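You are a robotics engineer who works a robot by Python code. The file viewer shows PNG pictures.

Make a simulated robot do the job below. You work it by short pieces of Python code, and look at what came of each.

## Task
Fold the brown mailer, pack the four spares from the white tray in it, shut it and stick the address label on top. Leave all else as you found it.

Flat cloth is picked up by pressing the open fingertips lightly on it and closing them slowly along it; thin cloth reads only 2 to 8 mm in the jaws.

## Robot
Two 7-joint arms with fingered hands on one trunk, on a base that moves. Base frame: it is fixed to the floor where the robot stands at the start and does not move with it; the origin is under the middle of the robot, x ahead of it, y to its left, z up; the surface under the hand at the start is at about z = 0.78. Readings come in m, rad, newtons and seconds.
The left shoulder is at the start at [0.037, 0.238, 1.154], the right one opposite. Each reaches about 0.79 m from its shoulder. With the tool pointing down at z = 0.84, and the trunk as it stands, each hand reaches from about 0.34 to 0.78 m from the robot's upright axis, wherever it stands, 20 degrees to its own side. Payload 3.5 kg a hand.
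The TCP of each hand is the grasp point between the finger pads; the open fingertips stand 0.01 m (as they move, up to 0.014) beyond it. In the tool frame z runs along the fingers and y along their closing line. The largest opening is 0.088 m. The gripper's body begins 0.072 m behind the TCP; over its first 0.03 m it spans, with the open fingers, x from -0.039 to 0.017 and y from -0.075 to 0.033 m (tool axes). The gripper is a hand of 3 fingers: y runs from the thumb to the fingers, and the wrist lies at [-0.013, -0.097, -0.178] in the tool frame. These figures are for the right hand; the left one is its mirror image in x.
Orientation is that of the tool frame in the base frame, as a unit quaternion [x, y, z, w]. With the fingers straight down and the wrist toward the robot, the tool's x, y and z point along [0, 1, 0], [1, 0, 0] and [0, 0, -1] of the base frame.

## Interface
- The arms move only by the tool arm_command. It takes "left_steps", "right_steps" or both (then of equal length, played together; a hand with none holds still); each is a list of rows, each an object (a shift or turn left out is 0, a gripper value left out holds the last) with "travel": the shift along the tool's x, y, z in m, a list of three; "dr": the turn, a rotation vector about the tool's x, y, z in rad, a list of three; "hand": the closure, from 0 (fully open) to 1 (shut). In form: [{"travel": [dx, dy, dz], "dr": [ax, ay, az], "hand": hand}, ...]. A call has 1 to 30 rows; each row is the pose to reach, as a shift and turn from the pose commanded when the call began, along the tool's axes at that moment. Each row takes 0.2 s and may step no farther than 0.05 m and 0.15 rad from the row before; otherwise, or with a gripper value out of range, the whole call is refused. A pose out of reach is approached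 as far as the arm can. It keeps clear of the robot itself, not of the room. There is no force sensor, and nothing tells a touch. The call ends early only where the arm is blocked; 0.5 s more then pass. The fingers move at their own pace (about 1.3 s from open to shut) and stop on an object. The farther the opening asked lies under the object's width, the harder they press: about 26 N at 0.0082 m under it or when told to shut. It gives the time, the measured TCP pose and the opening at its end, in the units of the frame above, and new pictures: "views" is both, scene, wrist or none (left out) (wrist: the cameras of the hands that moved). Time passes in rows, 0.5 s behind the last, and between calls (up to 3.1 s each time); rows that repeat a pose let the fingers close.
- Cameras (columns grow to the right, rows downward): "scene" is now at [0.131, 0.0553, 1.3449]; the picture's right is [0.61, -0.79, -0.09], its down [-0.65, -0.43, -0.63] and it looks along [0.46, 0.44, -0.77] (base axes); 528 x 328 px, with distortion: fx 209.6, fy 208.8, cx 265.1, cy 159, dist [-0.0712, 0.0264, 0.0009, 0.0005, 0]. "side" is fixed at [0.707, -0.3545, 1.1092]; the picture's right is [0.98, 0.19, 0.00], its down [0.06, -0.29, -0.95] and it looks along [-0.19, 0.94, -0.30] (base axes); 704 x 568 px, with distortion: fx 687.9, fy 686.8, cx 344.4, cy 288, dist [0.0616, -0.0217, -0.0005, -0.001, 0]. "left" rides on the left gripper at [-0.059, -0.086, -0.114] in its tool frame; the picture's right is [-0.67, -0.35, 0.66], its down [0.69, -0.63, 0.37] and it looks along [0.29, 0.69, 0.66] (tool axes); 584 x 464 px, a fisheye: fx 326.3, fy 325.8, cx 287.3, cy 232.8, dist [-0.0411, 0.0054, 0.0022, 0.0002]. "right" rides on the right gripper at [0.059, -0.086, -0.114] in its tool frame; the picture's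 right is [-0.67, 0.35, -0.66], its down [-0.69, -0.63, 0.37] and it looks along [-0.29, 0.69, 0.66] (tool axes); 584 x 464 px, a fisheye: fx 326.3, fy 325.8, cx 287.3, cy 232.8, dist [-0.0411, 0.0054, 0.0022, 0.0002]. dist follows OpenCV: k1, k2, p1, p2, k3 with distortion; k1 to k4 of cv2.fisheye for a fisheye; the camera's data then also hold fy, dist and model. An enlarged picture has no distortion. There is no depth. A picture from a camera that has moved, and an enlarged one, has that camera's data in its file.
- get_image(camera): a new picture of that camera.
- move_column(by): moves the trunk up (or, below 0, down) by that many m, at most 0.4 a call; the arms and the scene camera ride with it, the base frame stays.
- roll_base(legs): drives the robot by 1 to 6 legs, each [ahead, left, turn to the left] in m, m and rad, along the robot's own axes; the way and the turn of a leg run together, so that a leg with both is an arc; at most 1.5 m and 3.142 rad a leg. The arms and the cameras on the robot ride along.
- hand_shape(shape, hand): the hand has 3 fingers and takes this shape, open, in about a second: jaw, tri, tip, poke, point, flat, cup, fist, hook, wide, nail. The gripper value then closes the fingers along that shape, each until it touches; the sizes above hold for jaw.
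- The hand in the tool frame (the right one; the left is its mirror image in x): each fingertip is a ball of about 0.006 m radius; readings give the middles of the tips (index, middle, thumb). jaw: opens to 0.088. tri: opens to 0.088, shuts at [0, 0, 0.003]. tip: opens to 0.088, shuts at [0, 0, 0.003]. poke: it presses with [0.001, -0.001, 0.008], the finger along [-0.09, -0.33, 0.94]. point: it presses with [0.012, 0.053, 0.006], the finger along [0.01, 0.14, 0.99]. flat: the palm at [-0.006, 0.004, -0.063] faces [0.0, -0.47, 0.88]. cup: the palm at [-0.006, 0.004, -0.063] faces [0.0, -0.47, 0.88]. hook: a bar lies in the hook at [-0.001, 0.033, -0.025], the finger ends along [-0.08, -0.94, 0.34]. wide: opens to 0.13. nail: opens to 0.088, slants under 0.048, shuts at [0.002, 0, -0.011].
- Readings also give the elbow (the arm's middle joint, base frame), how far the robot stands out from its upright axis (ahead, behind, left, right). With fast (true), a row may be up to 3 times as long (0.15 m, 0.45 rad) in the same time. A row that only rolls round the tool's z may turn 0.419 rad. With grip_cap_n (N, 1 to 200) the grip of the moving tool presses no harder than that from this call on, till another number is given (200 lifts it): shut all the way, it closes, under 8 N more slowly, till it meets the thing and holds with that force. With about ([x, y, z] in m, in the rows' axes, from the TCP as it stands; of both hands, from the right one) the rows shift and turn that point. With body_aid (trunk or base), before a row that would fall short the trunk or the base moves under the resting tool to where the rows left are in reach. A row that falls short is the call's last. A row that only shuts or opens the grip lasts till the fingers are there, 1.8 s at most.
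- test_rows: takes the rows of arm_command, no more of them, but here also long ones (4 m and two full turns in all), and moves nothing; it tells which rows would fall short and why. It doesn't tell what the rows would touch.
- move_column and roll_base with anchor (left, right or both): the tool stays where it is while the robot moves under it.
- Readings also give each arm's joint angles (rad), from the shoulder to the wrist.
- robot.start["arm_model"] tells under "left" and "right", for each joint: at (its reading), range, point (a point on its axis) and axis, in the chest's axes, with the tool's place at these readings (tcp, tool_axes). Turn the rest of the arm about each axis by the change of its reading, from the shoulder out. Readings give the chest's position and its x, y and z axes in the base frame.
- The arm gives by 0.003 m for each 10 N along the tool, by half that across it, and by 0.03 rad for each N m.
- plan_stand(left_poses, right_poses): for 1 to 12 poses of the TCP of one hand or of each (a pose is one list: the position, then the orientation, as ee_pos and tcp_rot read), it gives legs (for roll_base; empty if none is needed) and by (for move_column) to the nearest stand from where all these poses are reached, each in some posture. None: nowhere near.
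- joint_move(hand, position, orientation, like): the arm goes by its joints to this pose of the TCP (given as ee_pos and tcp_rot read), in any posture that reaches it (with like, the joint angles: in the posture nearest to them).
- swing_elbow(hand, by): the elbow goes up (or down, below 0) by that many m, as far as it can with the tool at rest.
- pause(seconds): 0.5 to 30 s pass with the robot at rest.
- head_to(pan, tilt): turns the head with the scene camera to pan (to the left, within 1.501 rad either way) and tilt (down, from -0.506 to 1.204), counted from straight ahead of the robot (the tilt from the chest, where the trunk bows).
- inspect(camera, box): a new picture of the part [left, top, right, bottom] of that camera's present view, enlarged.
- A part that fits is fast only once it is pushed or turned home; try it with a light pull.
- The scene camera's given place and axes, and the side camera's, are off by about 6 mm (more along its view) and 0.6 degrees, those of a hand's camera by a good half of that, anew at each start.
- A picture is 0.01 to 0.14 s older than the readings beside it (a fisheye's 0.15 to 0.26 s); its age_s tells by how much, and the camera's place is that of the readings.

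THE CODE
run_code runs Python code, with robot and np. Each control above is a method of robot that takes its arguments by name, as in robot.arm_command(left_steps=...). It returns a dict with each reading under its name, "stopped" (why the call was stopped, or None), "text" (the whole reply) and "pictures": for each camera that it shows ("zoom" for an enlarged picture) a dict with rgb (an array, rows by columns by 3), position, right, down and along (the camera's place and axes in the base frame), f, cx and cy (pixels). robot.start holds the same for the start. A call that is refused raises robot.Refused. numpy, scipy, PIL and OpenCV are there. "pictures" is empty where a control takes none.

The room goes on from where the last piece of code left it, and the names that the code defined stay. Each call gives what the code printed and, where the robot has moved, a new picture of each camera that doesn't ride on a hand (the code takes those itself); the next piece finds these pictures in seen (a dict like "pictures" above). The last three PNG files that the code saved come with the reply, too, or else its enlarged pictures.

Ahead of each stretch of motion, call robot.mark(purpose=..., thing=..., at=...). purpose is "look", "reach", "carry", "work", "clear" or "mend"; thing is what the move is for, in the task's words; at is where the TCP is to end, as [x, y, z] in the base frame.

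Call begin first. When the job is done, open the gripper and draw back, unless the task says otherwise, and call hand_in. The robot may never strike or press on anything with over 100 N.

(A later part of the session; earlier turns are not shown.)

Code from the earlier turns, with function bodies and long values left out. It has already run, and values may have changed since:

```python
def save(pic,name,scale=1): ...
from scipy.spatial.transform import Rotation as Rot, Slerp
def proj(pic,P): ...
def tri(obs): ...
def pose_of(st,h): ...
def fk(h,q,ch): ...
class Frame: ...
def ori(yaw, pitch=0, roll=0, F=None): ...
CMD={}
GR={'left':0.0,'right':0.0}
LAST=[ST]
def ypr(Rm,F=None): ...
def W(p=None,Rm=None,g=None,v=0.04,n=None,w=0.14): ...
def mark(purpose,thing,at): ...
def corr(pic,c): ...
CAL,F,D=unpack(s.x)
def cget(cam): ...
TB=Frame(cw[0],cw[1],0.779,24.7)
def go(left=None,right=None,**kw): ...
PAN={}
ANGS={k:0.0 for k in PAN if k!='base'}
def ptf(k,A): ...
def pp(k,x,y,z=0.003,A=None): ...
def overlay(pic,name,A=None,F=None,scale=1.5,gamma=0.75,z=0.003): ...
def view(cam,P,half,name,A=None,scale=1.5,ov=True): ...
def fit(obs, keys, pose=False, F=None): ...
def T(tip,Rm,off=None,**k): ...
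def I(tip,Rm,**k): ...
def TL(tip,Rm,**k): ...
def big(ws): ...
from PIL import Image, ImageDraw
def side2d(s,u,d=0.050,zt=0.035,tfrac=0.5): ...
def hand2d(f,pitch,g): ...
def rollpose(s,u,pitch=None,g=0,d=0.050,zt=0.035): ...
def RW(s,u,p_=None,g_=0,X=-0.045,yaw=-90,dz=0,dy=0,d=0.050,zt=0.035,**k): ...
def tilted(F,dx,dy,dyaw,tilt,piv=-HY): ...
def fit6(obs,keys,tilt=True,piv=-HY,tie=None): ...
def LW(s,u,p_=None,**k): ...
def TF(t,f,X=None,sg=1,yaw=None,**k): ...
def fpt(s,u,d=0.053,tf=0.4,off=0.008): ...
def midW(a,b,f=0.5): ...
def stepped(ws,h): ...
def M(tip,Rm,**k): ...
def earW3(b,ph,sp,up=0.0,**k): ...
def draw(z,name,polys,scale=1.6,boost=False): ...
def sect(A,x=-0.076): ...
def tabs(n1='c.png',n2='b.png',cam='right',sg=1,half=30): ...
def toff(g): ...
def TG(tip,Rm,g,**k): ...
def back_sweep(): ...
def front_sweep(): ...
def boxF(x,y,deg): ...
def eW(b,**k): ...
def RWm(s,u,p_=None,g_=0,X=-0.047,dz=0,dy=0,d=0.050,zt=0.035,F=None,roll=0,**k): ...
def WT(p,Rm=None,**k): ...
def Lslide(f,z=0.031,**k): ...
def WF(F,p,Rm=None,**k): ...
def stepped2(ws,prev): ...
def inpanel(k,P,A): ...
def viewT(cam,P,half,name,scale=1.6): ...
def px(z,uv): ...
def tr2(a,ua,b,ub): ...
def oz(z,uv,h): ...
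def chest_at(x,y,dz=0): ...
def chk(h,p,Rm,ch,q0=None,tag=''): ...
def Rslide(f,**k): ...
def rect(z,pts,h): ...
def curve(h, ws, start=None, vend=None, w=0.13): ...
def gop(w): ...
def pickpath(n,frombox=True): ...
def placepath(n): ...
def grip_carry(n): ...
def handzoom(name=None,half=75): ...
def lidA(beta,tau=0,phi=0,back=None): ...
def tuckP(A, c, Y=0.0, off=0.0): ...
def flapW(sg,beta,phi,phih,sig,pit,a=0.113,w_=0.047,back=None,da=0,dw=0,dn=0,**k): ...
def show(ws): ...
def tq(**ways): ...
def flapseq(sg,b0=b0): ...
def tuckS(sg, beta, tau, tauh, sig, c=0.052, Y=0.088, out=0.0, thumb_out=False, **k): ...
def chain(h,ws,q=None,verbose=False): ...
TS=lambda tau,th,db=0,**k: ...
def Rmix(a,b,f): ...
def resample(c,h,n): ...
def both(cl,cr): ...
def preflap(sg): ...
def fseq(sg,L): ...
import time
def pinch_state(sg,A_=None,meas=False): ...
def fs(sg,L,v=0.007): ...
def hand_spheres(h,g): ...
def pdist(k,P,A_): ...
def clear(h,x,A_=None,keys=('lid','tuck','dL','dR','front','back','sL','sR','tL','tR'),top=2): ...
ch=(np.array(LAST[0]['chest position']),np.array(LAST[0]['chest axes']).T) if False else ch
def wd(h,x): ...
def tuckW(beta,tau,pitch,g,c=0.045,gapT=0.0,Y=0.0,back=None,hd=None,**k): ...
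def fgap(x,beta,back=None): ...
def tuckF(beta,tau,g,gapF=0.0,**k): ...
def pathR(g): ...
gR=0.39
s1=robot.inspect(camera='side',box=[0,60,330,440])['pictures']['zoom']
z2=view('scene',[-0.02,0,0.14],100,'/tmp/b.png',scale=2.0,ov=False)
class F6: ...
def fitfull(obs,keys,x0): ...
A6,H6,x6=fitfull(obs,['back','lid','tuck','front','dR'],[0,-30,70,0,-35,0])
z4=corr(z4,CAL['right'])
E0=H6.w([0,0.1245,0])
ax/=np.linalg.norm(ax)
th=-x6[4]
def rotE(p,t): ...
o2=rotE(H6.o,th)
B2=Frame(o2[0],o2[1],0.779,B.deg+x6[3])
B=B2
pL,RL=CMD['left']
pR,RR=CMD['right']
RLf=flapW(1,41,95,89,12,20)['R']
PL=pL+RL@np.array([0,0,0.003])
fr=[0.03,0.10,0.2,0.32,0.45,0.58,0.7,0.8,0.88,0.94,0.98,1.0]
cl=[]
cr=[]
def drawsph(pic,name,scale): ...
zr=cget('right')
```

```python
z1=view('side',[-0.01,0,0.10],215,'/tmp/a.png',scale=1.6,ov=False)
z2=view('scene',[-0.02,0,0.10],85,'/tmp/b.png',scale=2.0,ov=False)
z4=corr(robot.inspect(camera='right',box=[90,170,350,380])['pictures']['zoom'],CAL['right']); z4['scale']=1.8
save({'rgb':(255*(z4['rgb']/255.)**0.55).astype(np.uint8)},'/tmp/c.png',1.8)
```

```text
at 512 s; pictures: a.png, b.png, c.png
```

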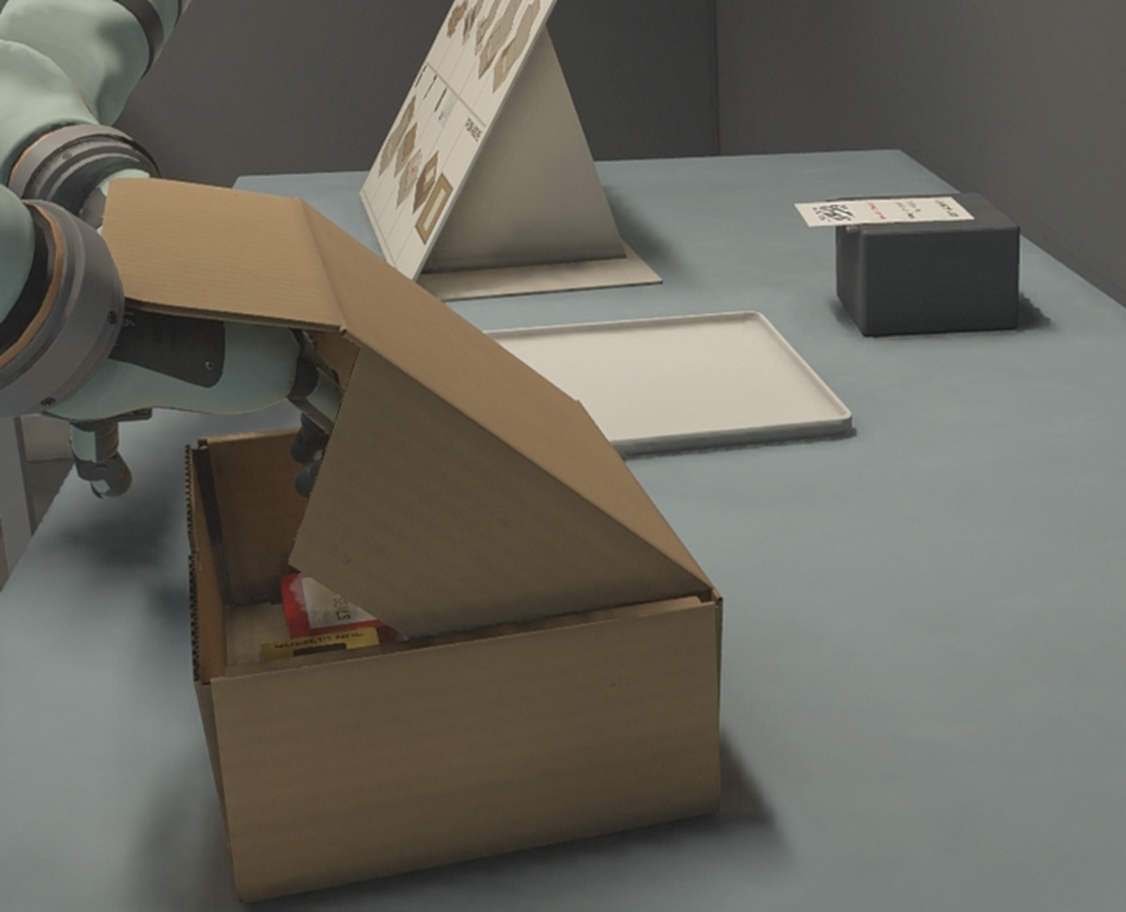

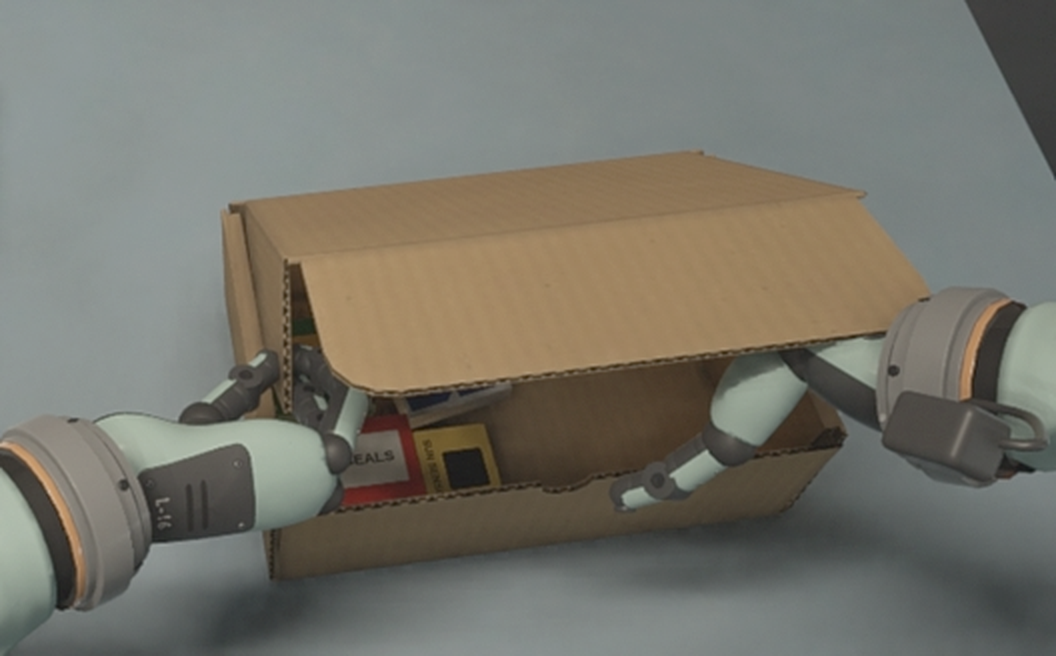

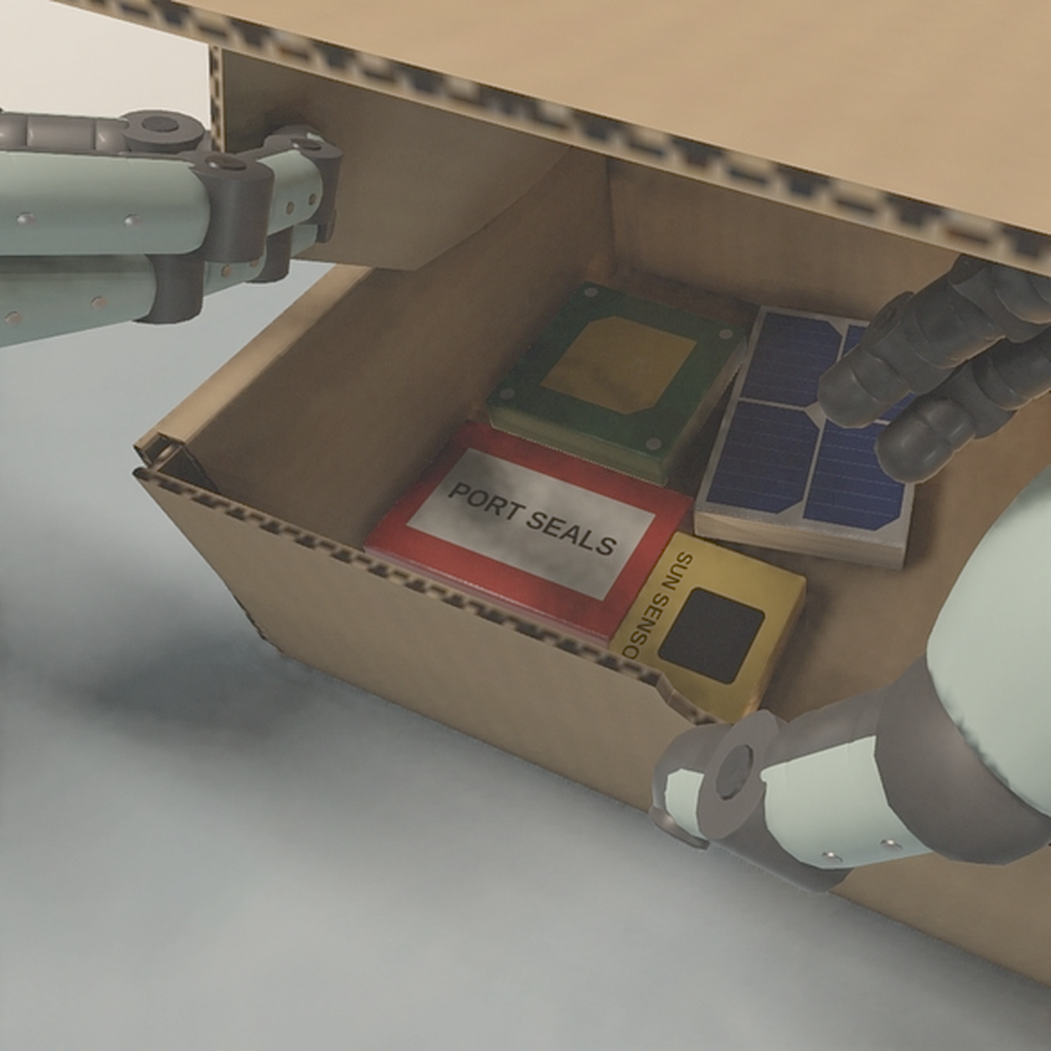

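```python
obs=[(z1,(241,902),'base',-0.0805,-0.1245,0),(z1,(718,812),'base',0.0805,-0.1245,0),(z1,(211,679),'sR',-0.0805,-0.2035,0),(z1,(714,602),'sR',0.0805,-0.2035,0),(z1,(195,684),'front',-0.1565,-0.12,0),(z1,(187,447),'front',-0.1565,0.12,0),
(z1,(291,565),'dR',0.2803,-0.1804,0),(z1,(343,329),'lid',0.311,-0.1125,0),(z1,(300,198),'lid',0.311,0.1125,0),(z1,(359,346),'dR',0.302,-0.1125,0),(z1,(580,401),'back',0.157,0.12,0),(z1,(721,595),'back',0.157,-0.12,0),
(z2,(273,579),'front',-0.0788,0.12,0),(z2,(784,511),'front',-0.0788,-0.12,0),(z2,(842,445),'front',-0.1565,-0.12,0.0015),(z2,(566,490),'front',-0.1455,0,0.0015),(z2,(285,260),'lid',0.311,0.1125,0),(z2,(866,193),'lid',0.311,-0.1125,0),(z2,(229,204),'back',0.157,0.12,0),(z2,(702,151),'back',0.157,-0.12,0),(z2,(378,393),'tuck',0.383,0.086,0.0015),
(z4,(134,472),'front',-0.1565,0.12,0.0015),(z4,(283,654),'front',-0.0788,0.12,0),(z4,(412,270),'dL',0.2244,0.1804,0.003)]
A6,H6,x6=fitfull(obs,['back','lid','tuck','front','dR','dL'],[0,0,0,0,0,0])
A,G=fit(obs,['back','lid','tuck','front','dR','dL'],pose=True)
def hit(pic,uv,z,F):
    uv=(np.array(uv)+0.5)/pic.get('scale',1)-0.5
    d=pic['along']+pic['right']*(uv[0]-pic['cx'])/pic['f']+pic['down']*(uv[1]-pic['cy'])/pic.get('fy',pic['f']); o=F.b(pic['position']); d=F.b(pic['position']+d)-o
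    return o+d*(z-o[2])/d[2]
def height(pic,top,bot,F,z0=0.003):
    b=hit(pic,bot,z0,F); zs=np.arange(0.003,0.04,0.0005); e=[np.linalg.norm(hit(pic,top,z,F)[:2]-b[:2]) for z in zs]; return np.round(b*1000,1),zs[np.argmin(e)],round(min(e)*1000,1)
print('blue',height(z4,(907,546),(903,569),G), height(z4,(695,509),(695,533),G))
print('green',height(z4,(486,402),(493,424),G),height(z4,(661,465),(661,486),G))
for nm,pts,z in (('red',[(468,421),(690,494),(611,637),(364,549)],0.017),('green',[(588,281),(748,329),(661,465),(486,402)],0.018),('blue',[(763,306),(907,546),(695,509)],0.016),('yel',[(676,533),(805,577)],0.018)):
    print(nm,[np.round(hit(z4,p,z,G)[:2]*1000).astype(int).tolist() for p in pts])
print('red fl corner side/right',np.round(G.b(tri([(z1,(np.array((281,576))+.5)/1.6-.5),(z4,(np.array((364,549))+.5)/1.8-.5)]))*1000,1) if False else '')
```

```text
pos [ 2.2 -0.1  0.8] yaw,rollX,pitchY [ 0.  -0.1  0.2] {'back': 87.8, 'lid': 50.0, 'tuck': 28.9, 'front': 85.2, 'dR': 82.8, 'dL': 88.0} beta 42.1 
res [-3, 2, 3, 0, 0, -5, 1, -3, -5, -5, -3, -2, -3, 2, 0, 0, -3, -1, 6, 4, -2, 0, -2, 3, 3, 0, -10, 3, -3, 0, -8, 0, -2, -1, -2, -1, -1, -2, -1, -1, 18, 0, 3, 0, 6, 3, 0, -1]
fit {'back': np.float64(87.8), 'lid': np.float64(49.6), 'tuck': np.float64(29.9), 'front': np.float64(85.6), 'dR': np.float64(82.3), 'dL': np.float64(88.8)} pose [2.3 0.8 0. ] res [-1.6  2.3  1.8  0.4 -0.5 -1.3  0.2 -0.7 -2.5 -1.9 -1.3 -1.  -1.9  1.2
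  0.5  0.1 -1.5 -1.3  4.1  2.9 -1.4 -0.  -1.6  2.6  0.4  0.5 -6.4  2.2
 -3.2  0.7 -5.2  0.5 -2.  -1.3 -2.  -0.3 -1.2 -0.8 -1.4  0.1  8.1  0.5
  1.6 -0.4  2.4  1.1  0.2 -0.7]
blue (array([ -0.1, -10.4,   3. ]), np.float64(0.013500000000000002), np.float64(0.1)) (array([-11.1,  44.7,   3. ]), np.float64(0.013500000000000002), np.float64(0.6))
green (array([1.000e-01, 1.155e+02, 3.000e+00]), np.float64(0.0125), np.float64(0.3)) (array([-0.8, 60.4,  3. ]), np.float64(0.012), np.float64(0.7))
red [[-11, 113], [-9, 46], [-53, 45], [-55, 112]]
green [[51, 112], [52, 58], [-4, 57], [-4, 112]]
blue [[65, 58], [-2, -11], [-12, 43]]
yel [[-22, 44], [-21, 9]]
red fl corner side/right 
at 512 s; pictures: none, as the robot has not moved
```

```python
B=G; ANGS.update({k:A[k] for k in ('back','lid','tuck','front','dR','dL')})
z5=view('side',[-0.03,0.06,0.015],50,'/tmp/a.png',scale=1.5,ov=False)
z6=view('scene',[-0.03,0.05,0.015],28,'/tmp/b.png',scale=2.0,ov=False)
z7=corr(robot.inspect(camera='right',box=[170,215,300,345])['pictures']['zoom'],CAL['right']); z7['scale']=1.8
save({'rgb':(255*(z7['rgb']/255.)**0.5).astype(np.uint8)},'/tmp/c.png',1.8)
A0=lidA(0,90,90,88)
print('flap low edge',np.round(pp('dL',0.25,0.1804,0.0015,A0)*1000,1),'tuck tip',np.round(pp('tuck',0.383,0,0.0015,A0)*1000,1),'lid top',np.round(pp('lid',0.25,0,0,A0)*1000,1))
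```

```text
flap low edge [-11.5 112.5  11.8] tuck tip [-72.5   0.    7.7] lid top [-11.5   0.   81.2]
at 512 s; pictures: a.png, b.png, c.png
```

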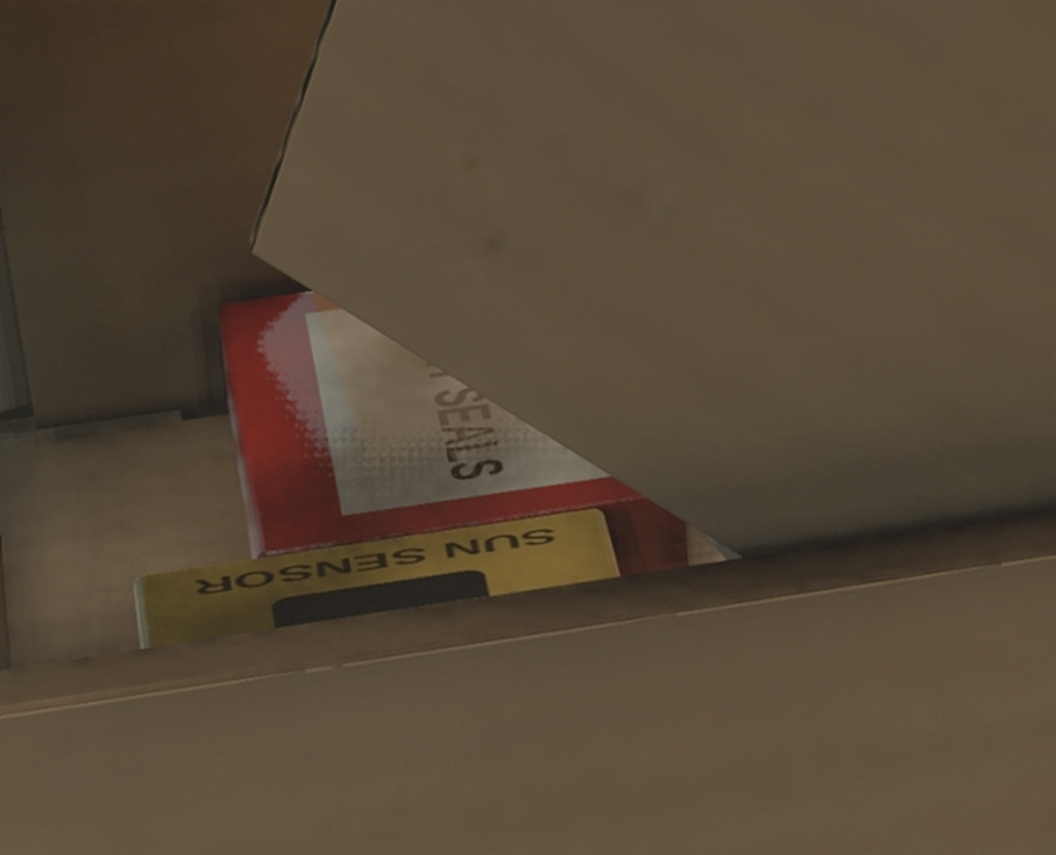

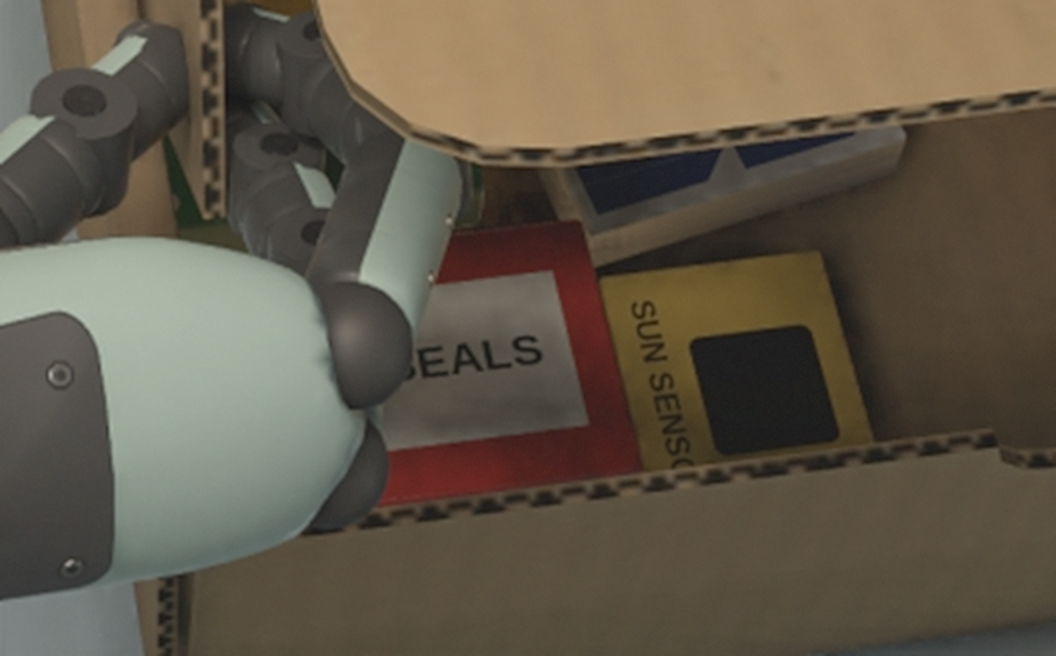

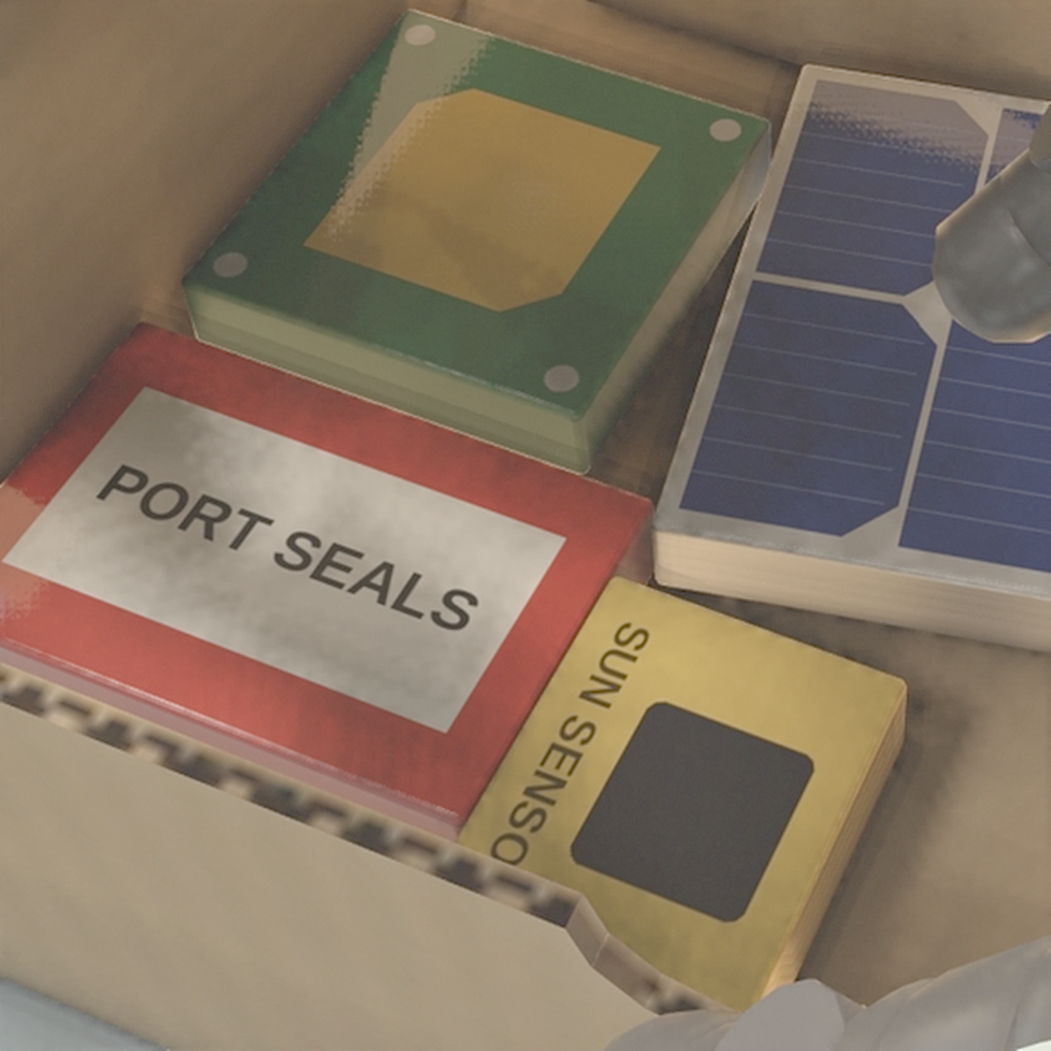

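```python
def hand_spheres(h,g):
    sx=1 if h=='right' else -1; yf=0.0063+0.0433*(1-g); yt=0.0067+0.0437*(1-g); S=[]
    def cap(a,b,r0,r1,n,tag):
        for f in np.linspace(0,1,n): S.append((np.array(a)*(1-f)+np.array(b)*f,r0*(1-f)+r1*f,tag))
    for xt,xk in ((0.005,0.006),(-0.009,-0.014)):
        pip=((xt+xk)/2,0.52*yf+0.022,-0.030)
        cap((xt,yf,0.003),pip,0.006,0.008,5,'finger'); cap(pip,(xk,0.016,-0.060),0.008,0.008,4,'fing2')
    ip=(0.002,-(0.55*yt+0.021),-0.024); cap((0,-yt,0.003),ip,0.006,0.009,4,'thumb'); cap(ip,(0.002,-0.036,-0.058),0.009,0.014,4,'thumb2')
    for x in (-0.016,0.004): cap((x*0.8,0.006,-0.066),(x*1.15-0.002,-0.042,-0.092),0.011,0.017,5,'palm')
    S+=[(np.array([-0.012,-0.060,-0.110]),0.031,'flange'),(np.array([-0.012,-0.078,-0.140]),0.036,'neck'),(np.array([-0.013,-0.097,-0.178]),0.05,'wrist'),(np.array([0.062,-0.092,-0.122]),0.018,'cam'),(np.array([0.035,-0.085,-0.125]),0.012,'cam')]
    return np.array([s[0]*[sx,1,1] for s in S]),np.array([s[1] for s in S]),[s[2] for s in S]
drawsph(z2,'/tmp/b.png',2.0); drawsph(z1,'/tmp/a.png',1.6); drawsph(z4,'/tmp/c.png',1.8)
print(clear('right',dict(p=CMD['right'][0],R=CMD['right'][1],g=gR),top=4))
```

```text
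Traceback (most recent call last):
  File "code236", line 12, in <module>
    drawsph(z2,'/tmp/b.png',2.0); drawsph(z1,'/tmp/a.png',1.6); drawsph(z4,'/tmp/c.png',1.8)
                                                                ~~~~~~~^^^^^^^^^^^^^^^^^^^^^
  File "code231", line 24, in drawsph
    d.ellipse([uv[0]-k,uv[1]-k,uv[0]+k,uv[1]+k],outline=(255,0,0,160) if h=='right' else (255,255,0,160))
    ~~~~~~~~~^^^^^^^^^^^^^^^^^^^^^^^^^^^^^^^^^^^^^^^^^^^^^^^^^^^^^^^^^^^^^^^^^^^^^^^^^^^^^^^^^^^^^^^^^^^^
ValueError: x1 must be greater than or equal to x0
at 512 s; pictures: b.png, a.png
```

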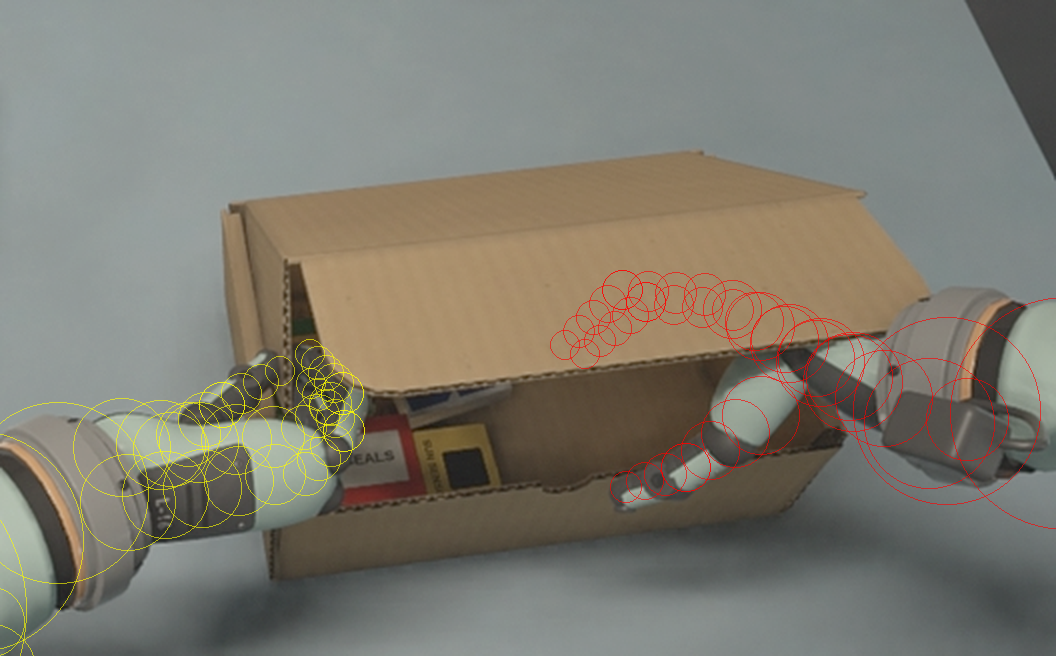

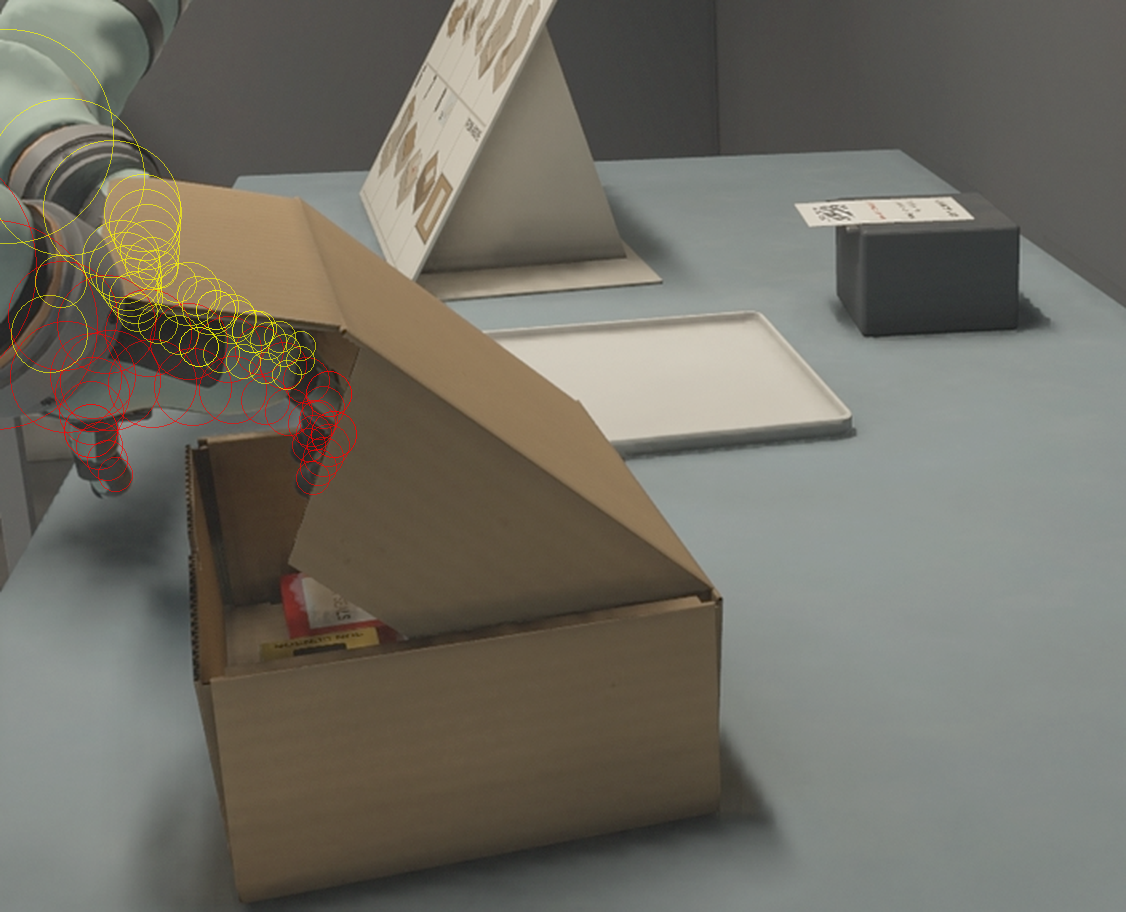

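```python
for h in ('right','left'):
    P,Q,pts,axs=fk(h,LAST[0][h+'_joint angles'],ch); Q=Q if isinstance(Q,np.ndarray) else Q.as_matrix()
    for j in (4,5,6): print(h,j+1,np.round(Q.T@(pts[j]-P),4),np.round(Q.T@axs[j],3))
def drawax(pic,name,scale):
    im=Image.fromarray((255*(pic['rgb']/255.)**0.7).astype(np.uint8)); im=im.resize((int(im.width*scale),int(im.height*scale)),Image.LANCZOS); d=ImageDraw.Draw(im,'RGBA')
    for h in ('right','left'):
        P,Q,pts,axs=fk(h,LAST[0][h+'_joint angles'],ch); Q=Q if isinstance(Q,np.ndarray) else Q.as_matrix()
        p,Qm=pose_of(LAST[0],h); Qm=Qm.as_matrix(); a=Qm@Q.T@axs[6]; w=p+Qm@Q.T@(pts[5]-P); a=a*np.sign(a@(p-w))
        u=np.cross(a,[0,0,1]); u/=np.linalg.norm(u); v=np.cross(a,u)
        for s_,col in ((0.06,(255,0,0,200)),(0.08,(0,255,0,200)),(0.10,(0,0,255,200))):
            C=np.array([w+a*s_+0.03*(u*np.cos(t)+v*np.sin(t)) for t in np.linspace(0,6.283,40)]); uv=(proj(pic,C)+0.5)*scale-0.5
            if (uv>-5000).all(): d.line([tuple(x) for x in uv],fill=col,width=1)
    im.save(name)
z8=view('scene',[-0.06,0,0.14],130,'/tmp/a.png',scale=2.0,ov=False); drawax(z8,'/tmp/a.png',2.0); drawax(z1,'/tmp/b.png',1.6)
```

```text
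right 5 [-0.1057 -0.208  -0.3074] [0.479 0.572 0.666]
right 6 [-0.0127 -0.0969 -0.1778] [ 0.029  0.992 -0.121]
right 7 [-0.0127 -0.0638 -0.1339] [-0.     0.602  0.799]
left 5 [ 0.1325 -0.2471 -0.2075] [ 0.616 -0.773 -0.153]
left 6 [ 0.0127 -0.0969 -0.1779] [-0.343 -0.936  0.079]
left 7 [ 0.0127 -0.0638 -0.1339] [ 0.    -0.602 -0.799]
at 512 s; pictures: a.png, b.png
```

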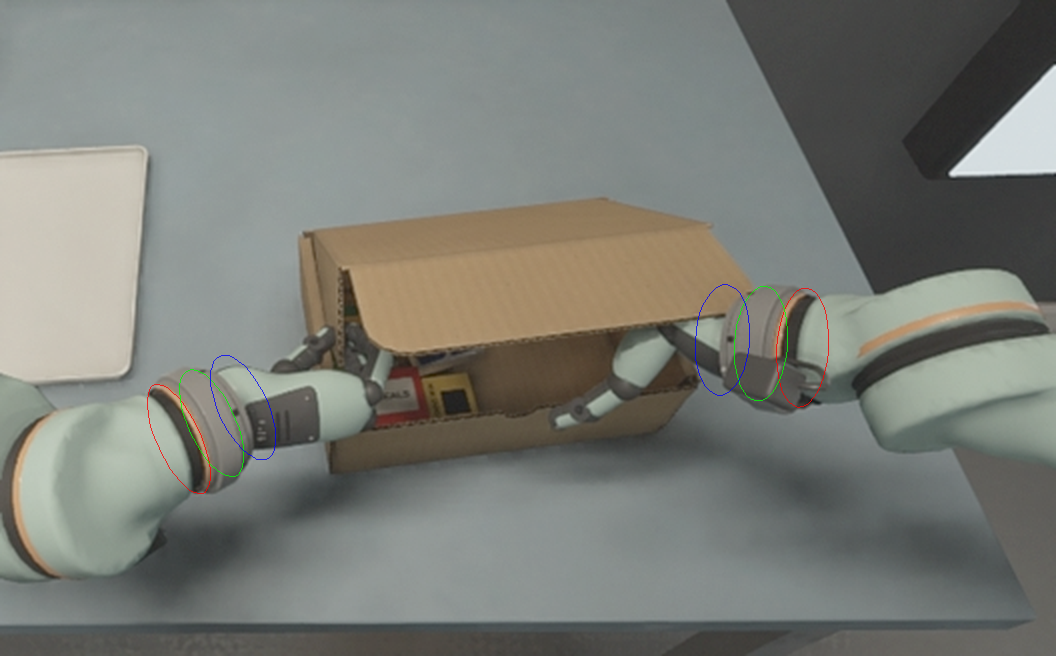

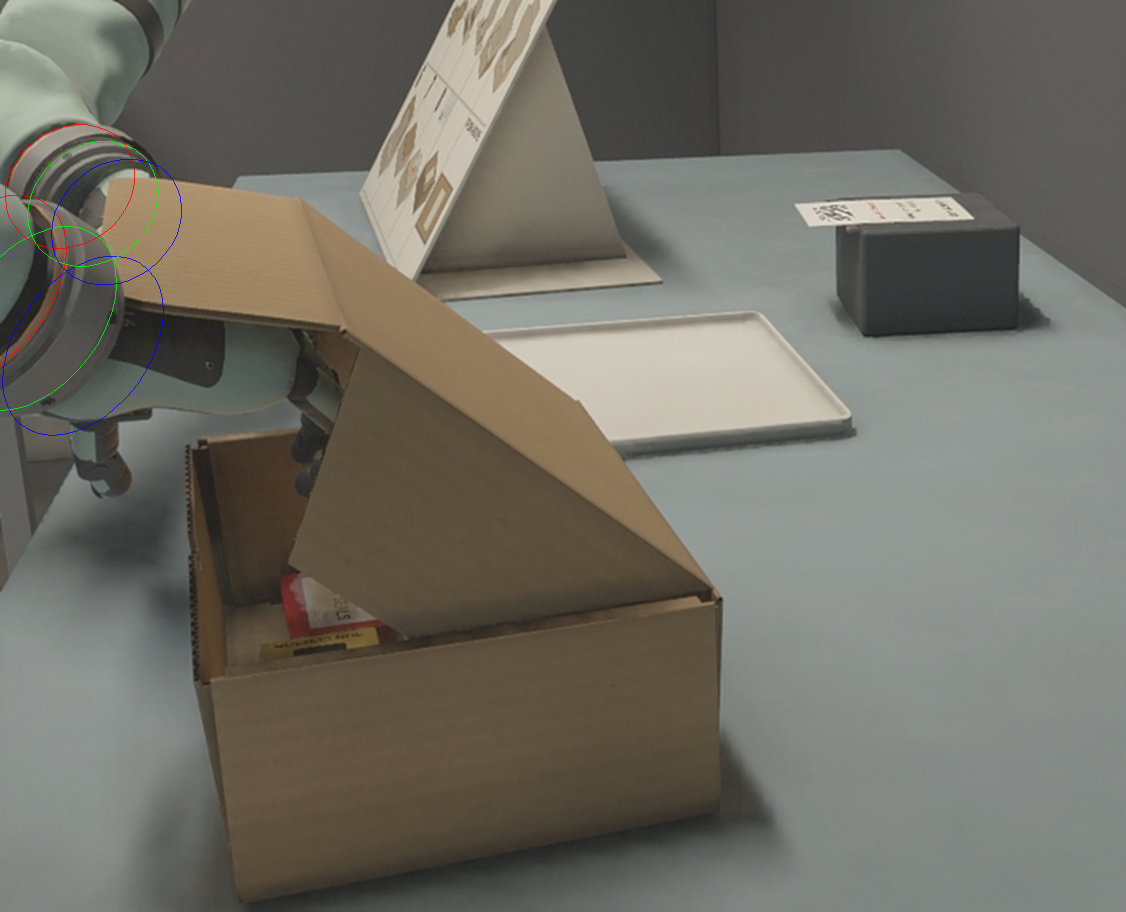

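```python
from functools import lru_cache
@lru_cache(maxsize=500)
def _hs(h,g):
    sx=1 if h=='right' else -1; yf=0.0063+0.0433*(1-g); yt=0.0067+0.0437*(1-g); S=[]
    def cap(a,b,r0,r1,n,tag):
        for f in np.linspace(0,1,n): S.append((np.array(a)*(1-f)+np.array(b)*f,r0*(1-f)+r1*f,tag))
    for xt,xk in ((0.005,0.006),(-0.009,-0.014)):
        pip=((xt+xk)/2,0.52*yf+0.022,-0.030)
        cap((xt,yf,0.003),pip,0.006,0.008,5,'finger'); cap(pip,(xk,0.016,-0.060),0.008,0.008,4,'fing2')
    ip=(0.001,-(0.85*yt+0.009),-0.011); mcp=(0.003,-(0.35*yt+0.025),-0.039)
    cap((0,-yt,0.003),ip,0.006,0.007,3,'thumb'); cap(ip,mcp,0.007,0.009,4,'thumb1'); cap(mcp,(0.005,-0.029,-0.072),0.010,0.014,4,'thumb2')
    for x in (-0.015,0.002): cap((x*0.8,0.008,-0.066),(x*1.1-0.003,-0.036,-0.098),0.011,0.017,5,'palm')
    w=np.array([-0.0127,-0.0969,-0.1778]); a=np.array([0,0.602,0.799]); u=np.array([1.,0,0]); v=np.cross(a,u)
    for s_ in (0.066,0.081):
        for t in np.arange(14)*2*np.pi/14: S.append((w+a*s_+0.024*(u*np.cos(t)+v*np.sin(t)),0.008,'flange'))
    S+=[(w+a*0.045,0.031,'neck'),(w,0.052,'wrist'),(np.array([0.062,-0.092,-0.122]),0.018,'cam'),(np.array([0.035,-0.080,-0.125]),0.012,'cam')]
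    return np.array([s[0]*[sx,1,1] for s in S]),np.array([s[1] for s in S]),[s[2] for s in S]
def hand_spheres(h,g): return _hs(h,round(float(g),2))
def polyd(L,poly):
    a=np.array(poly,float); b=np.roll(a,-1,0); e=b-a; m=(e**2).sum(1)>1e-12; a,b,e=a[m],b[m],e[m]
    d=L[:,None,:]-a[None]; t=np.clip((d*e).sum(2)/(e**2).sum(1),0,1); dist=np.linalg.norm(d-t[...,None]*e,axis=2).min(1)
    y=L[:,1][:,None]; cross=((a[:,1]>y)!=(b[:,1]>y))&(L[:,0][:,None]<a[:,0]+(y-a[:,1])*e[:,0]/np.where(e[:,1]==0,1e-12,e[:,1]))
    return np.where(cross.sum(1)%2==1,0,dist)
KEYS=('lid','tuck','dL','dR','front','back','iL','iR','tL','tR','sL','sR')
def world(A_): return [(k,)+tuple(ptf(k,A_))+(PAN[k]['poly'],) for k in KEYS]
def clr(P,r,wd_,extra=None):
    D=[]
    for k,Rk,t,poly in wd_:
        L=(P-t)@Rk; D.append(np.hypot(polyd(L[:,:2],poly),np.maximum(np.abs(L[:,2]-0.0015)-0.0015,0))-r)
    names=[w[0] for w in wd_]+['bench']; D.append(P[:,2]-r)
    if extra is not None: D.append((np.linalg.norm(P[:,None]-extra[0][None],axis=2)-extra[1][None]).min(1)-r); names.append('other hand')
    return np.array(D),names
def clear(h,x,A_=None,top=2,other=None,skip=()):
    C,r,tag=hand_spheres(h,x['g'] if x['g'] is not None else GR[h]); P=B.b(x['p']+C@x['R'].T); ex=None
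    if other is not None:
        oh='left' if h=='right' else 'right'; C2,r2,_=hand_spheres(oh,other['g'] if other.get('g') is not None else GR[oh]); ex=(B.b(other['p']+C2@other['R'].T),r2)
    D,names=clr(P,r,world(A_ or ANGS),ex)
    return sorted([(int(round(d.min()*1000)),k,tag[d.argmin()]) for d,k in zip(D,names) if k not in skip])[:top]
print(clear('right',dict(p=CMD['right'][0],R=CMD['right'][1],g=gR),top=4))
print(pinch_state(1)[0],pinch_state(1,meas=True)[0])
from scipy.optimize import differential_evolution
def search(tip,beta,grange,hdr=(-30,100),seed=0):
    A_=dict(lidA(beta,44.5,90),dR=84); wd_=world(A_); xl=flapW(1,beta,92,89,12,20,a=0.112,w_=0.051); C2,r2,_=hand_spheres('left',1); ex=(B.b(xl['p']+C2@xl['R'].T),r2)
    def mk(v):
        Rb=B.R.T@ori(*v[:3]); C,r,tag=hand_spheres('right',v[3]); P=C@Rb.T; i=int(np.argmin(P[[0,9],2])); i=[0,9][i]
        o=np.array(tip)-P[i]; return o,Rb,P+o,r,tag
    def f(v):
        o,Rb,P,r,tag=mk(v); D,names=clr(P,r,wd_,ex); pen=0
        ins=(np.abs(P[:,0])<0.078)&(np.abs(P[:,1])<0.115); low=(P[:,2]-r)[ins].min(); pen+=max(0,tip[2]-0.006-0.0005-low)*5
        return -D.min()+pen
    s=differential_evolution(f,[hdr,(-40,50),(-70,70),grange],seed=seed,maxiter=25,popsize=10,tol=1e-3,polish=False)
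    o,Rb,P,r,tag=mk(s.x); x=W(o,B.R@Rb,round(s.x[3],2)); return np.round(s.x,2),round(-s.fun*1000,1),clear('right',x,A_,top=3,other=xl),wd('right',x)
t0=time.time()
for be in (43,50):
    for nm,tip in (('red',[-0.022,0.066,0.0208]),('green',[0.010,0.072,0.0205])):
        for gr in ((1,1.0001),(0,0.6)): print(be,nm,search(tip,be,gr))
print(time.time()-t0)
```

```text
[(-7, 'tuck', 'palm'), (22, 'lid', 'fing2'), (33, 'front', 'thumb'), (46, 'dR', 'palm')]
[0.11086707 0.0554831  0.00812618] [0.11208118 0.05520865 0.00753166]
43 red (array([-14.27,   6.51,  24.56,   1.  ]), np.float64(5.0), [(5, 'front', 'thumb2'), (5, 'tuck', 'wrist'), (8, 'other hand', 'cam')], 0.338)
43 red (array([4.13, 0.05, 1.33, 0.  ]), np.float64(7.8), [(8, 'front', 'thumb2'), (10, 'tuck', 'neck'), (15, 'bench', 'finger')], 0.323)
43 green (array([ 29.32,  16.48, -31.92,   1.  ]), np.float64(4.3), [(4, 'front', 'palm'), (4, 'tuck', 'wrist'), (5, 'other hand', 'flange')], 0.364)
43 green (array([ 47.25,  -1.99, -44.36,   0.48]), np.float64(2.0), [(2, 'front', 'thumb2'), (2, 'other hand', 'flange'), (4, 'tuck', 'wrist')], 0.357)
50 red (array([-18.59,   6.45,  10.25,   1.  ]), np.float64(10.0), [(10, 'front', 'thumb2'), (10, 'other hand', 'cam'), (11, 'tuck', 'wrist')], 0.355)
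50 red (array([3.3 , 0.17, 2.83, 0.  ]), np.float64(7.8), [(8, 'front', 'thumb2'), (15, 'bench', 'finger'), (27, 'tuck', 'wrist')], 0.322)
50 green (array([15.4 ,  9.52, 40.47,  1.  ]), np.float64(9.9), [(10, 'front', 'wrist'), (10, 'tuck', 'wrist'), (13, 'dR', 'wrist')], 0.401)
50 green (array([ 67.24,  -9.52, -44.65,   0.54]), np.float64(8.2), [(8, 'front', 'palm'), (9, 'tuck', 'wrist'), (13, 'iL', 'finger')], 0.353)
20.99954605102539
at 512 s; pictures: none, as the robot has not moved
```

```python
print('yellow front-left',np.round(hit(z5,(136,579),0.014,B)*1000,1),'red front-left',np.round(hit(z5,(221,303),0.0148,B)*1000,1))
def hingeW(h,dbeta,base=None,**k):
    p,Rm=base or CMD[h]; hp=B.w(pp('lid',0.157,0,0.0015,ANGS)); Rr=Rot.from_rotvec(B.R[:,1]*np.radians(dbeta)).as_matrix()
    return dict(p=hp+Rr@(p-hp),R=Rr@Rm,g=None,v=k.get('v',0.01),w=0.1,n=k.get('n'))
beta_now=180-ANGS['back']-ANGS['lid']; print(beta_now)
MT=np.array([-0.009,0.0063,0.003])
def tipW(tip,Rm,**k): return T(tip,Rm,off=MT,g=1,**k)
def evalo(v,beta,tips):
    A_=dict(lidA(beta,44.5,90),dR=85); xl=hingeW('left',beta-beta_now); Rm=ori(*v)
    return [clear('right',tipW(t,Rm),A_,top=1,other=xl,skip=('bench',))[0] for t in tips]
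tips=[[0.008,0.070,0.0195],[0.008,0.050,0.0195],[-0.019,0.062,0.020],[-0.019,0.042,0.020]]
for be in (46,49,52):
    s=differential_evolution(lambda v:-min(c[0] for c in evalo(v,be,tips)),[(-30,30),(-10,25),(10,50)],seed=1,maxiter=12,popsize=7,polish=False)
    print(be,np.round(s.x,1),evalo(s.x,be,tips))
    for tt in (tips[:2],tips[2:]):
        s=differential_evolution(lambda v:-min(c[0] for c in evalo(v,be,tt)),[(-30,30),(-10,25),(10,50)],seed=1,maxiter=12,popsize=7,polish=False)
        print('   ',np.round(s.x,1),evalo(s.x,be,tt))
```

```text
yellow front-left [-65.4  47.2  14. ] red front-left [-53.5 116.4  14.8]
42.53523026202728
46 [-11.3  14.5  12.5] [(0, 'other hand', 'flange'), (0, 'tuck', 'wrist'), (0, 'front', 'thumb2'), (0, 'front', 'thumb2')]
    [-3.6 18.  10.3] [(7, 'front', 'flange'), (7, 'front', 'flange')]
    [-4.8  9.3 17.5] [(6, 'front', 'thumb2'), (6, 'front', 'thumb2')]
49 [-1.9 11.7 22.1] [(3, 'tuck', 'wrist'), (3, 'tuck', 'wrist'), (2, 'front', 'thumb2'), (2, 'front', 'thumb2')]
    [-1.7 15.8 10.1] [(9, 'front', 'flange'), (9, 'front', 'flange')]
    [-9.1  5.6 21.8] [(10, 'front', 'thumb2'), (10, 'front', 'thumb2')]
52 [-4.5  9.9 19.9] [(7, 'tuck', 'wrist'), (7, 'tuck', 'wrist'), (5, 'front', 'thumb2'), (5, 'front', 'thumb2')]
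    [-0.3 13.5 11. ] [(12, 'front', 'flange'), (12, 'front', 'flange')]
    [ 3.8  6.3 22.8] [(11, 'front', 'thumb2'), (11, 'front', 'thumb2')]
at 512 s; pictures: none, as the robot has not moved
```

```python
from scipy.optimize import minimize
from scipy.interpolate import CubicSpline
def mkclr(h,A_,other=None,skipbench=True):
    wd_=world(A_); ex=None
    if other is not None:
        oh='left' if h=='right' else 'right'; C2,r2,_=hand_spheres(oh,other['g'] if other.get('g') is not None else GR[oh]); ex=(B.b(other['p']+C2@other['R'].T),r2)
    def f(v,g):
        C,r,tag=hand_spheres(h,g); P=v[:3]/1000+C@(B.R.T@ori(*v[3:6])).T; D,names=clr(P,r,wd_,ex); return D.min(1)*1000
    return f
def vec(x): return np.r_[B.b(x['p'])*1000,ypr(x['R'])]
def unvec(v,g=None,**k): return W(v[:3]/1000,ori(*v[3:6]),g,**k)
def optpath(h,v0,v1,f,gf,K=2,margin=12,N=12,init=None,wmin=None,it=25):
    ts=np.linspace(0,1,K+2); tt=np.linspace(0,1,N+1)[1:-1]; sc=np.array([1,1,1,2,2,2.])
    sh=B.b(fk(h,LAST[0][h+'_joint angles'],ch)[2][1]); sx=1 if h=='right' else -1
    def pts(x): return np.vstack([v0,x.reshape(K,6),v1])
    def cost(x):
        S=CubicSpline(ts,pts(x),bc_type='natural'); V=S(tt); c=0
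        for v,t in zip(V,tt):
            c+=(np.maximum(margin-f(v,gf(t)),0)**2).sum()
            if wmin: c+=max(0,wmin*1000-np.linalg.norm(v[:3]+1000*(B.R.T@ori(*v[3:6])@np.array([-0.013*sx,-0.097,-0.178])-sh)))**2
        Vv=S(np.linspace(0,1,N+1))*sc; return c+0.02*(np.diff(Vv,axis=0)**2).sum()
    x0=(np.array([v0+(v1-v0)*t for t in ts[1:-1]]) if init is None else np.array(init,float)).ravel()
    s=minimize(cost,x0,method='L-BFGS-B',options=dict(maxiter=it,eps=0.3)); return CubicSpline(ts,pts(s.x),bc_type='natural')
BE=49; A49=dict(lidA(BE,44.5,90),dR=85); xl49=hingeW('left',BE-beta_now); fR=mkclr('right',A49,xl49)
Rgr=ori(-2,15.5,11); Rrd=ori(-6,6,20)
v0=vec(dict(p=CMD['right'][0],R=CMD['right'][1])); v1=vec(tipW([0.009,0.070,0.0265],Rgr))
gf=lambda t:min(1,0.39+0.61*t/0.4)
t0=time.time(); S_in=optpath('right',v0,v1,fR,gf,K=2); print(time.time()-t0)
for t in np.linspace(0,1,13):
    v=S_in(t); x=unvec(v,gf(t)); print(np.round(v),round(gf(t),2),clear('right',x,A49,top=3,other=xl49),wd('right',x))
```

```text
16.73526620864868
[-74. -12. 113.  -0.  -3.  40.] 0.39 [(1, 'tuck', 'palm'), (33, 'front', 'thumb'), (39, 'lid', 'finger')] 0.293
[-68.  -5. 108.  -5.   2.  40.] 0.52 [(11, 'tuck', 'flange'), (23, 'front', 'thumb'), (42, 'lid', 'finger')] 0.277
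[-62.   2. 102.  -8.   7.  39.] 0.64 [(13, 'front', 'thumb'), (19, 'tuck', 'palm'), (45, 'lid', 'finger')] 0.268
[-56.   9.  96. -11.  12.  38.] 0.77 [(12, 'front', 'thumb'), (26, 'tuck', 'palm'), (48, 'lid', 'finger')] 0.266
[-50.  17.  90. -12.  15.  36.] 0.9 [(14, 'front', 'thumb'), (31, 'tuck', 'flange'), (50, 'lid', 'finger')] 0.271
[-43.  24.  83. -11.  17.  33.] 1 [(15, 'front', 'thumb1'), (31, 'tuck', 'flange'), (51, 'lid', 'finger')] 0.279
[-36.  33.  76. -10.  19.  29.] 1 [(14, 'front', 'thumb1'), (29, 'tuck', 'flange'), (50, 'lid', 'finger')] 0.29
[-29.  41.  68.  -7.  19.  25.] 1 [(12, 'front', 'thumb2'), (29, 'tuck', 'flange'), (48, 'lid', 'fing2')] 0.301
[-22.  49.  60.  -5.  19.  22.] 1 [(14, 'front', 'thumb2'), (28, 'tuck', 'flange'), (37, 'other hand', 'cam')] 0.313
[-16.  57.  53.  -3.  18.  19.] 1 [(16, 'front', 'thumb2'), (26, 'tuck', 'wrist'), (28, 'other hand', 'cam')] 0.324
[-9. 64. 45. -2. 18. 16.] 1 [(18, 'tuck', 'wrist'), (19, 'front', 'thumb2'), (20, 'other hand', 'cam')] 0.336
[-3. 72. 37. -2. 17. 13.] 1 [(11, 'tuck', 'wrist'), (15, 'other hand', 'cam'), (21, 'front', 'palm')] 0.348
[ 2. 79. 29. -2. 15. 11.] 1 [(5, 'tuck', 'wrist'), (10, 'other hand', 'flange'), (15, 'front', 'flange')] 0.36
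at 512 s; pictures: none, as the robot has not moved
```

```python
tt=[0.05,0.12,0.2,0.28,0.36,0.42]
cr=[unvec(S_in(t),min(1,round(gf(t),2)),n=1,v=0.0499,w=0.149) for t in tt]
cl=[hingeW('left',(BE-beta_now)*f,n=1,v=0.0499) for f in (0.15,0.4,0.65,0.85,0.96,1.0)]
print(tq(left=cl,right=cr+[unvec(S_in(t),1) for t in (0.6,0.8,1.0)]) if False else tq(left=cl,right=cr))
mark('mend','spares that slid against the wall of the mailer',B.b(tipW([0.009,0.070,0.0205],Rgr)['p']))
r=go(left=cl,right=cr)
ANGS.update(A49)
z1=view('side',[-0.01,0,0.11],215,'/tmp/a.png',scale=1.6)
z2=view('scene',[-0.02,0,0.10],85,'/tmp/b.png',scale=2.0)
zr=cget('right'); overlay(zr,'/tmp/c.png',scale=1.7,gamma=0.6)
```

```text
Traceback (most recent call last):
  File "code241", line 2, in <module>
    cr=[unvec(S_in(t),min(1,round(gf(t),2)),n=1,v=0.0499,w=0.149) for t in tt]
        ~~~~~^^^^^^^^^^^^^^^^^^^^^^^^^^^^^^^^^^^^^^^^^^^^^^^^^^^^
TypeError: unvec() got multiple values for argument 'v'
at 512 s; pictures: none, as the robot has not moved
```

```python
def unvec(u,g=None,**k): return W(u[:3]/1000,ori(*u[3:6]),g,**k)
tt=[0.05,0.12,0.2,0.28,0.36,0.42]
cr=[unvec(S_in(t),min(1,round(gf(t),2)),n=1,v=0.0499,w=0.149) for t in tt]
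cl=[hingeW('left',(BE-beta_now)*f,n=1,v=0.0499) for f in (0.15,0.4,0.65,0.85,0.96,1.0)]
t_=tq(left=cl,right=cr); print(t_); assert t_.startswith('every')
mark('mend','spares that slid against the wall of the mailer',B.b(tipW([0.009,0.070,0.0205],Rgr)['p']))
r=go(left=cl,right=cr)
ANGS.update(A49)
z1=view('side',[-0.01,0,0.11],215,'/tmp/a.png',scale=1.6)
z2=view('scene',[-0.02,0,0.10],85,'/tmp/b.png',scale=2.0)
zr=cget('right'); overlay(zr,'/tmp/c.png',scale=1.7,gamma=0.6)
```

```text
every row is in reach
left B [-36.3 110.1 129.8] ypr [-91.9  18.7  54.7] err [-1.1  3.5  1.3] [ 0.1 -0.1 -0.1] gap 0.0024 q [ 1.6   0.82 -1.94  2.27 -0.2  -1.    1.22]
    tipsB [[-38.1, 110.3, 124.4], [-31.3, 109.7, 137.0], [-30.3, 120.1, 128.1]] tool [[-5.5, -0.7, 1.5], [8.8, 0.2, 0.0], [1.9, -11.4, 2.0]]
right B [-40.9  24.   81.5] ypr [-11.4  17.3  32.9] err [ 1.7 -0.8 -1.4] [-0.1  0.   0. ] gap 0.0002 q [ 0.41  0.83 -0.83  2.35  0.26 -1.34  2.08]
    tipsB [[-41.4, 30.2, 82.6], [-40.7, 16.4, 74.9], [-39.4, 22.0, 81.2]] tool [[5.6, -2.4, 1.7], [-9.8, 1.1, 1.9], [-1.5, 1.9, -0.1]]
at 515 s; pictures: scene, side, a.png, b.png, c.png
```

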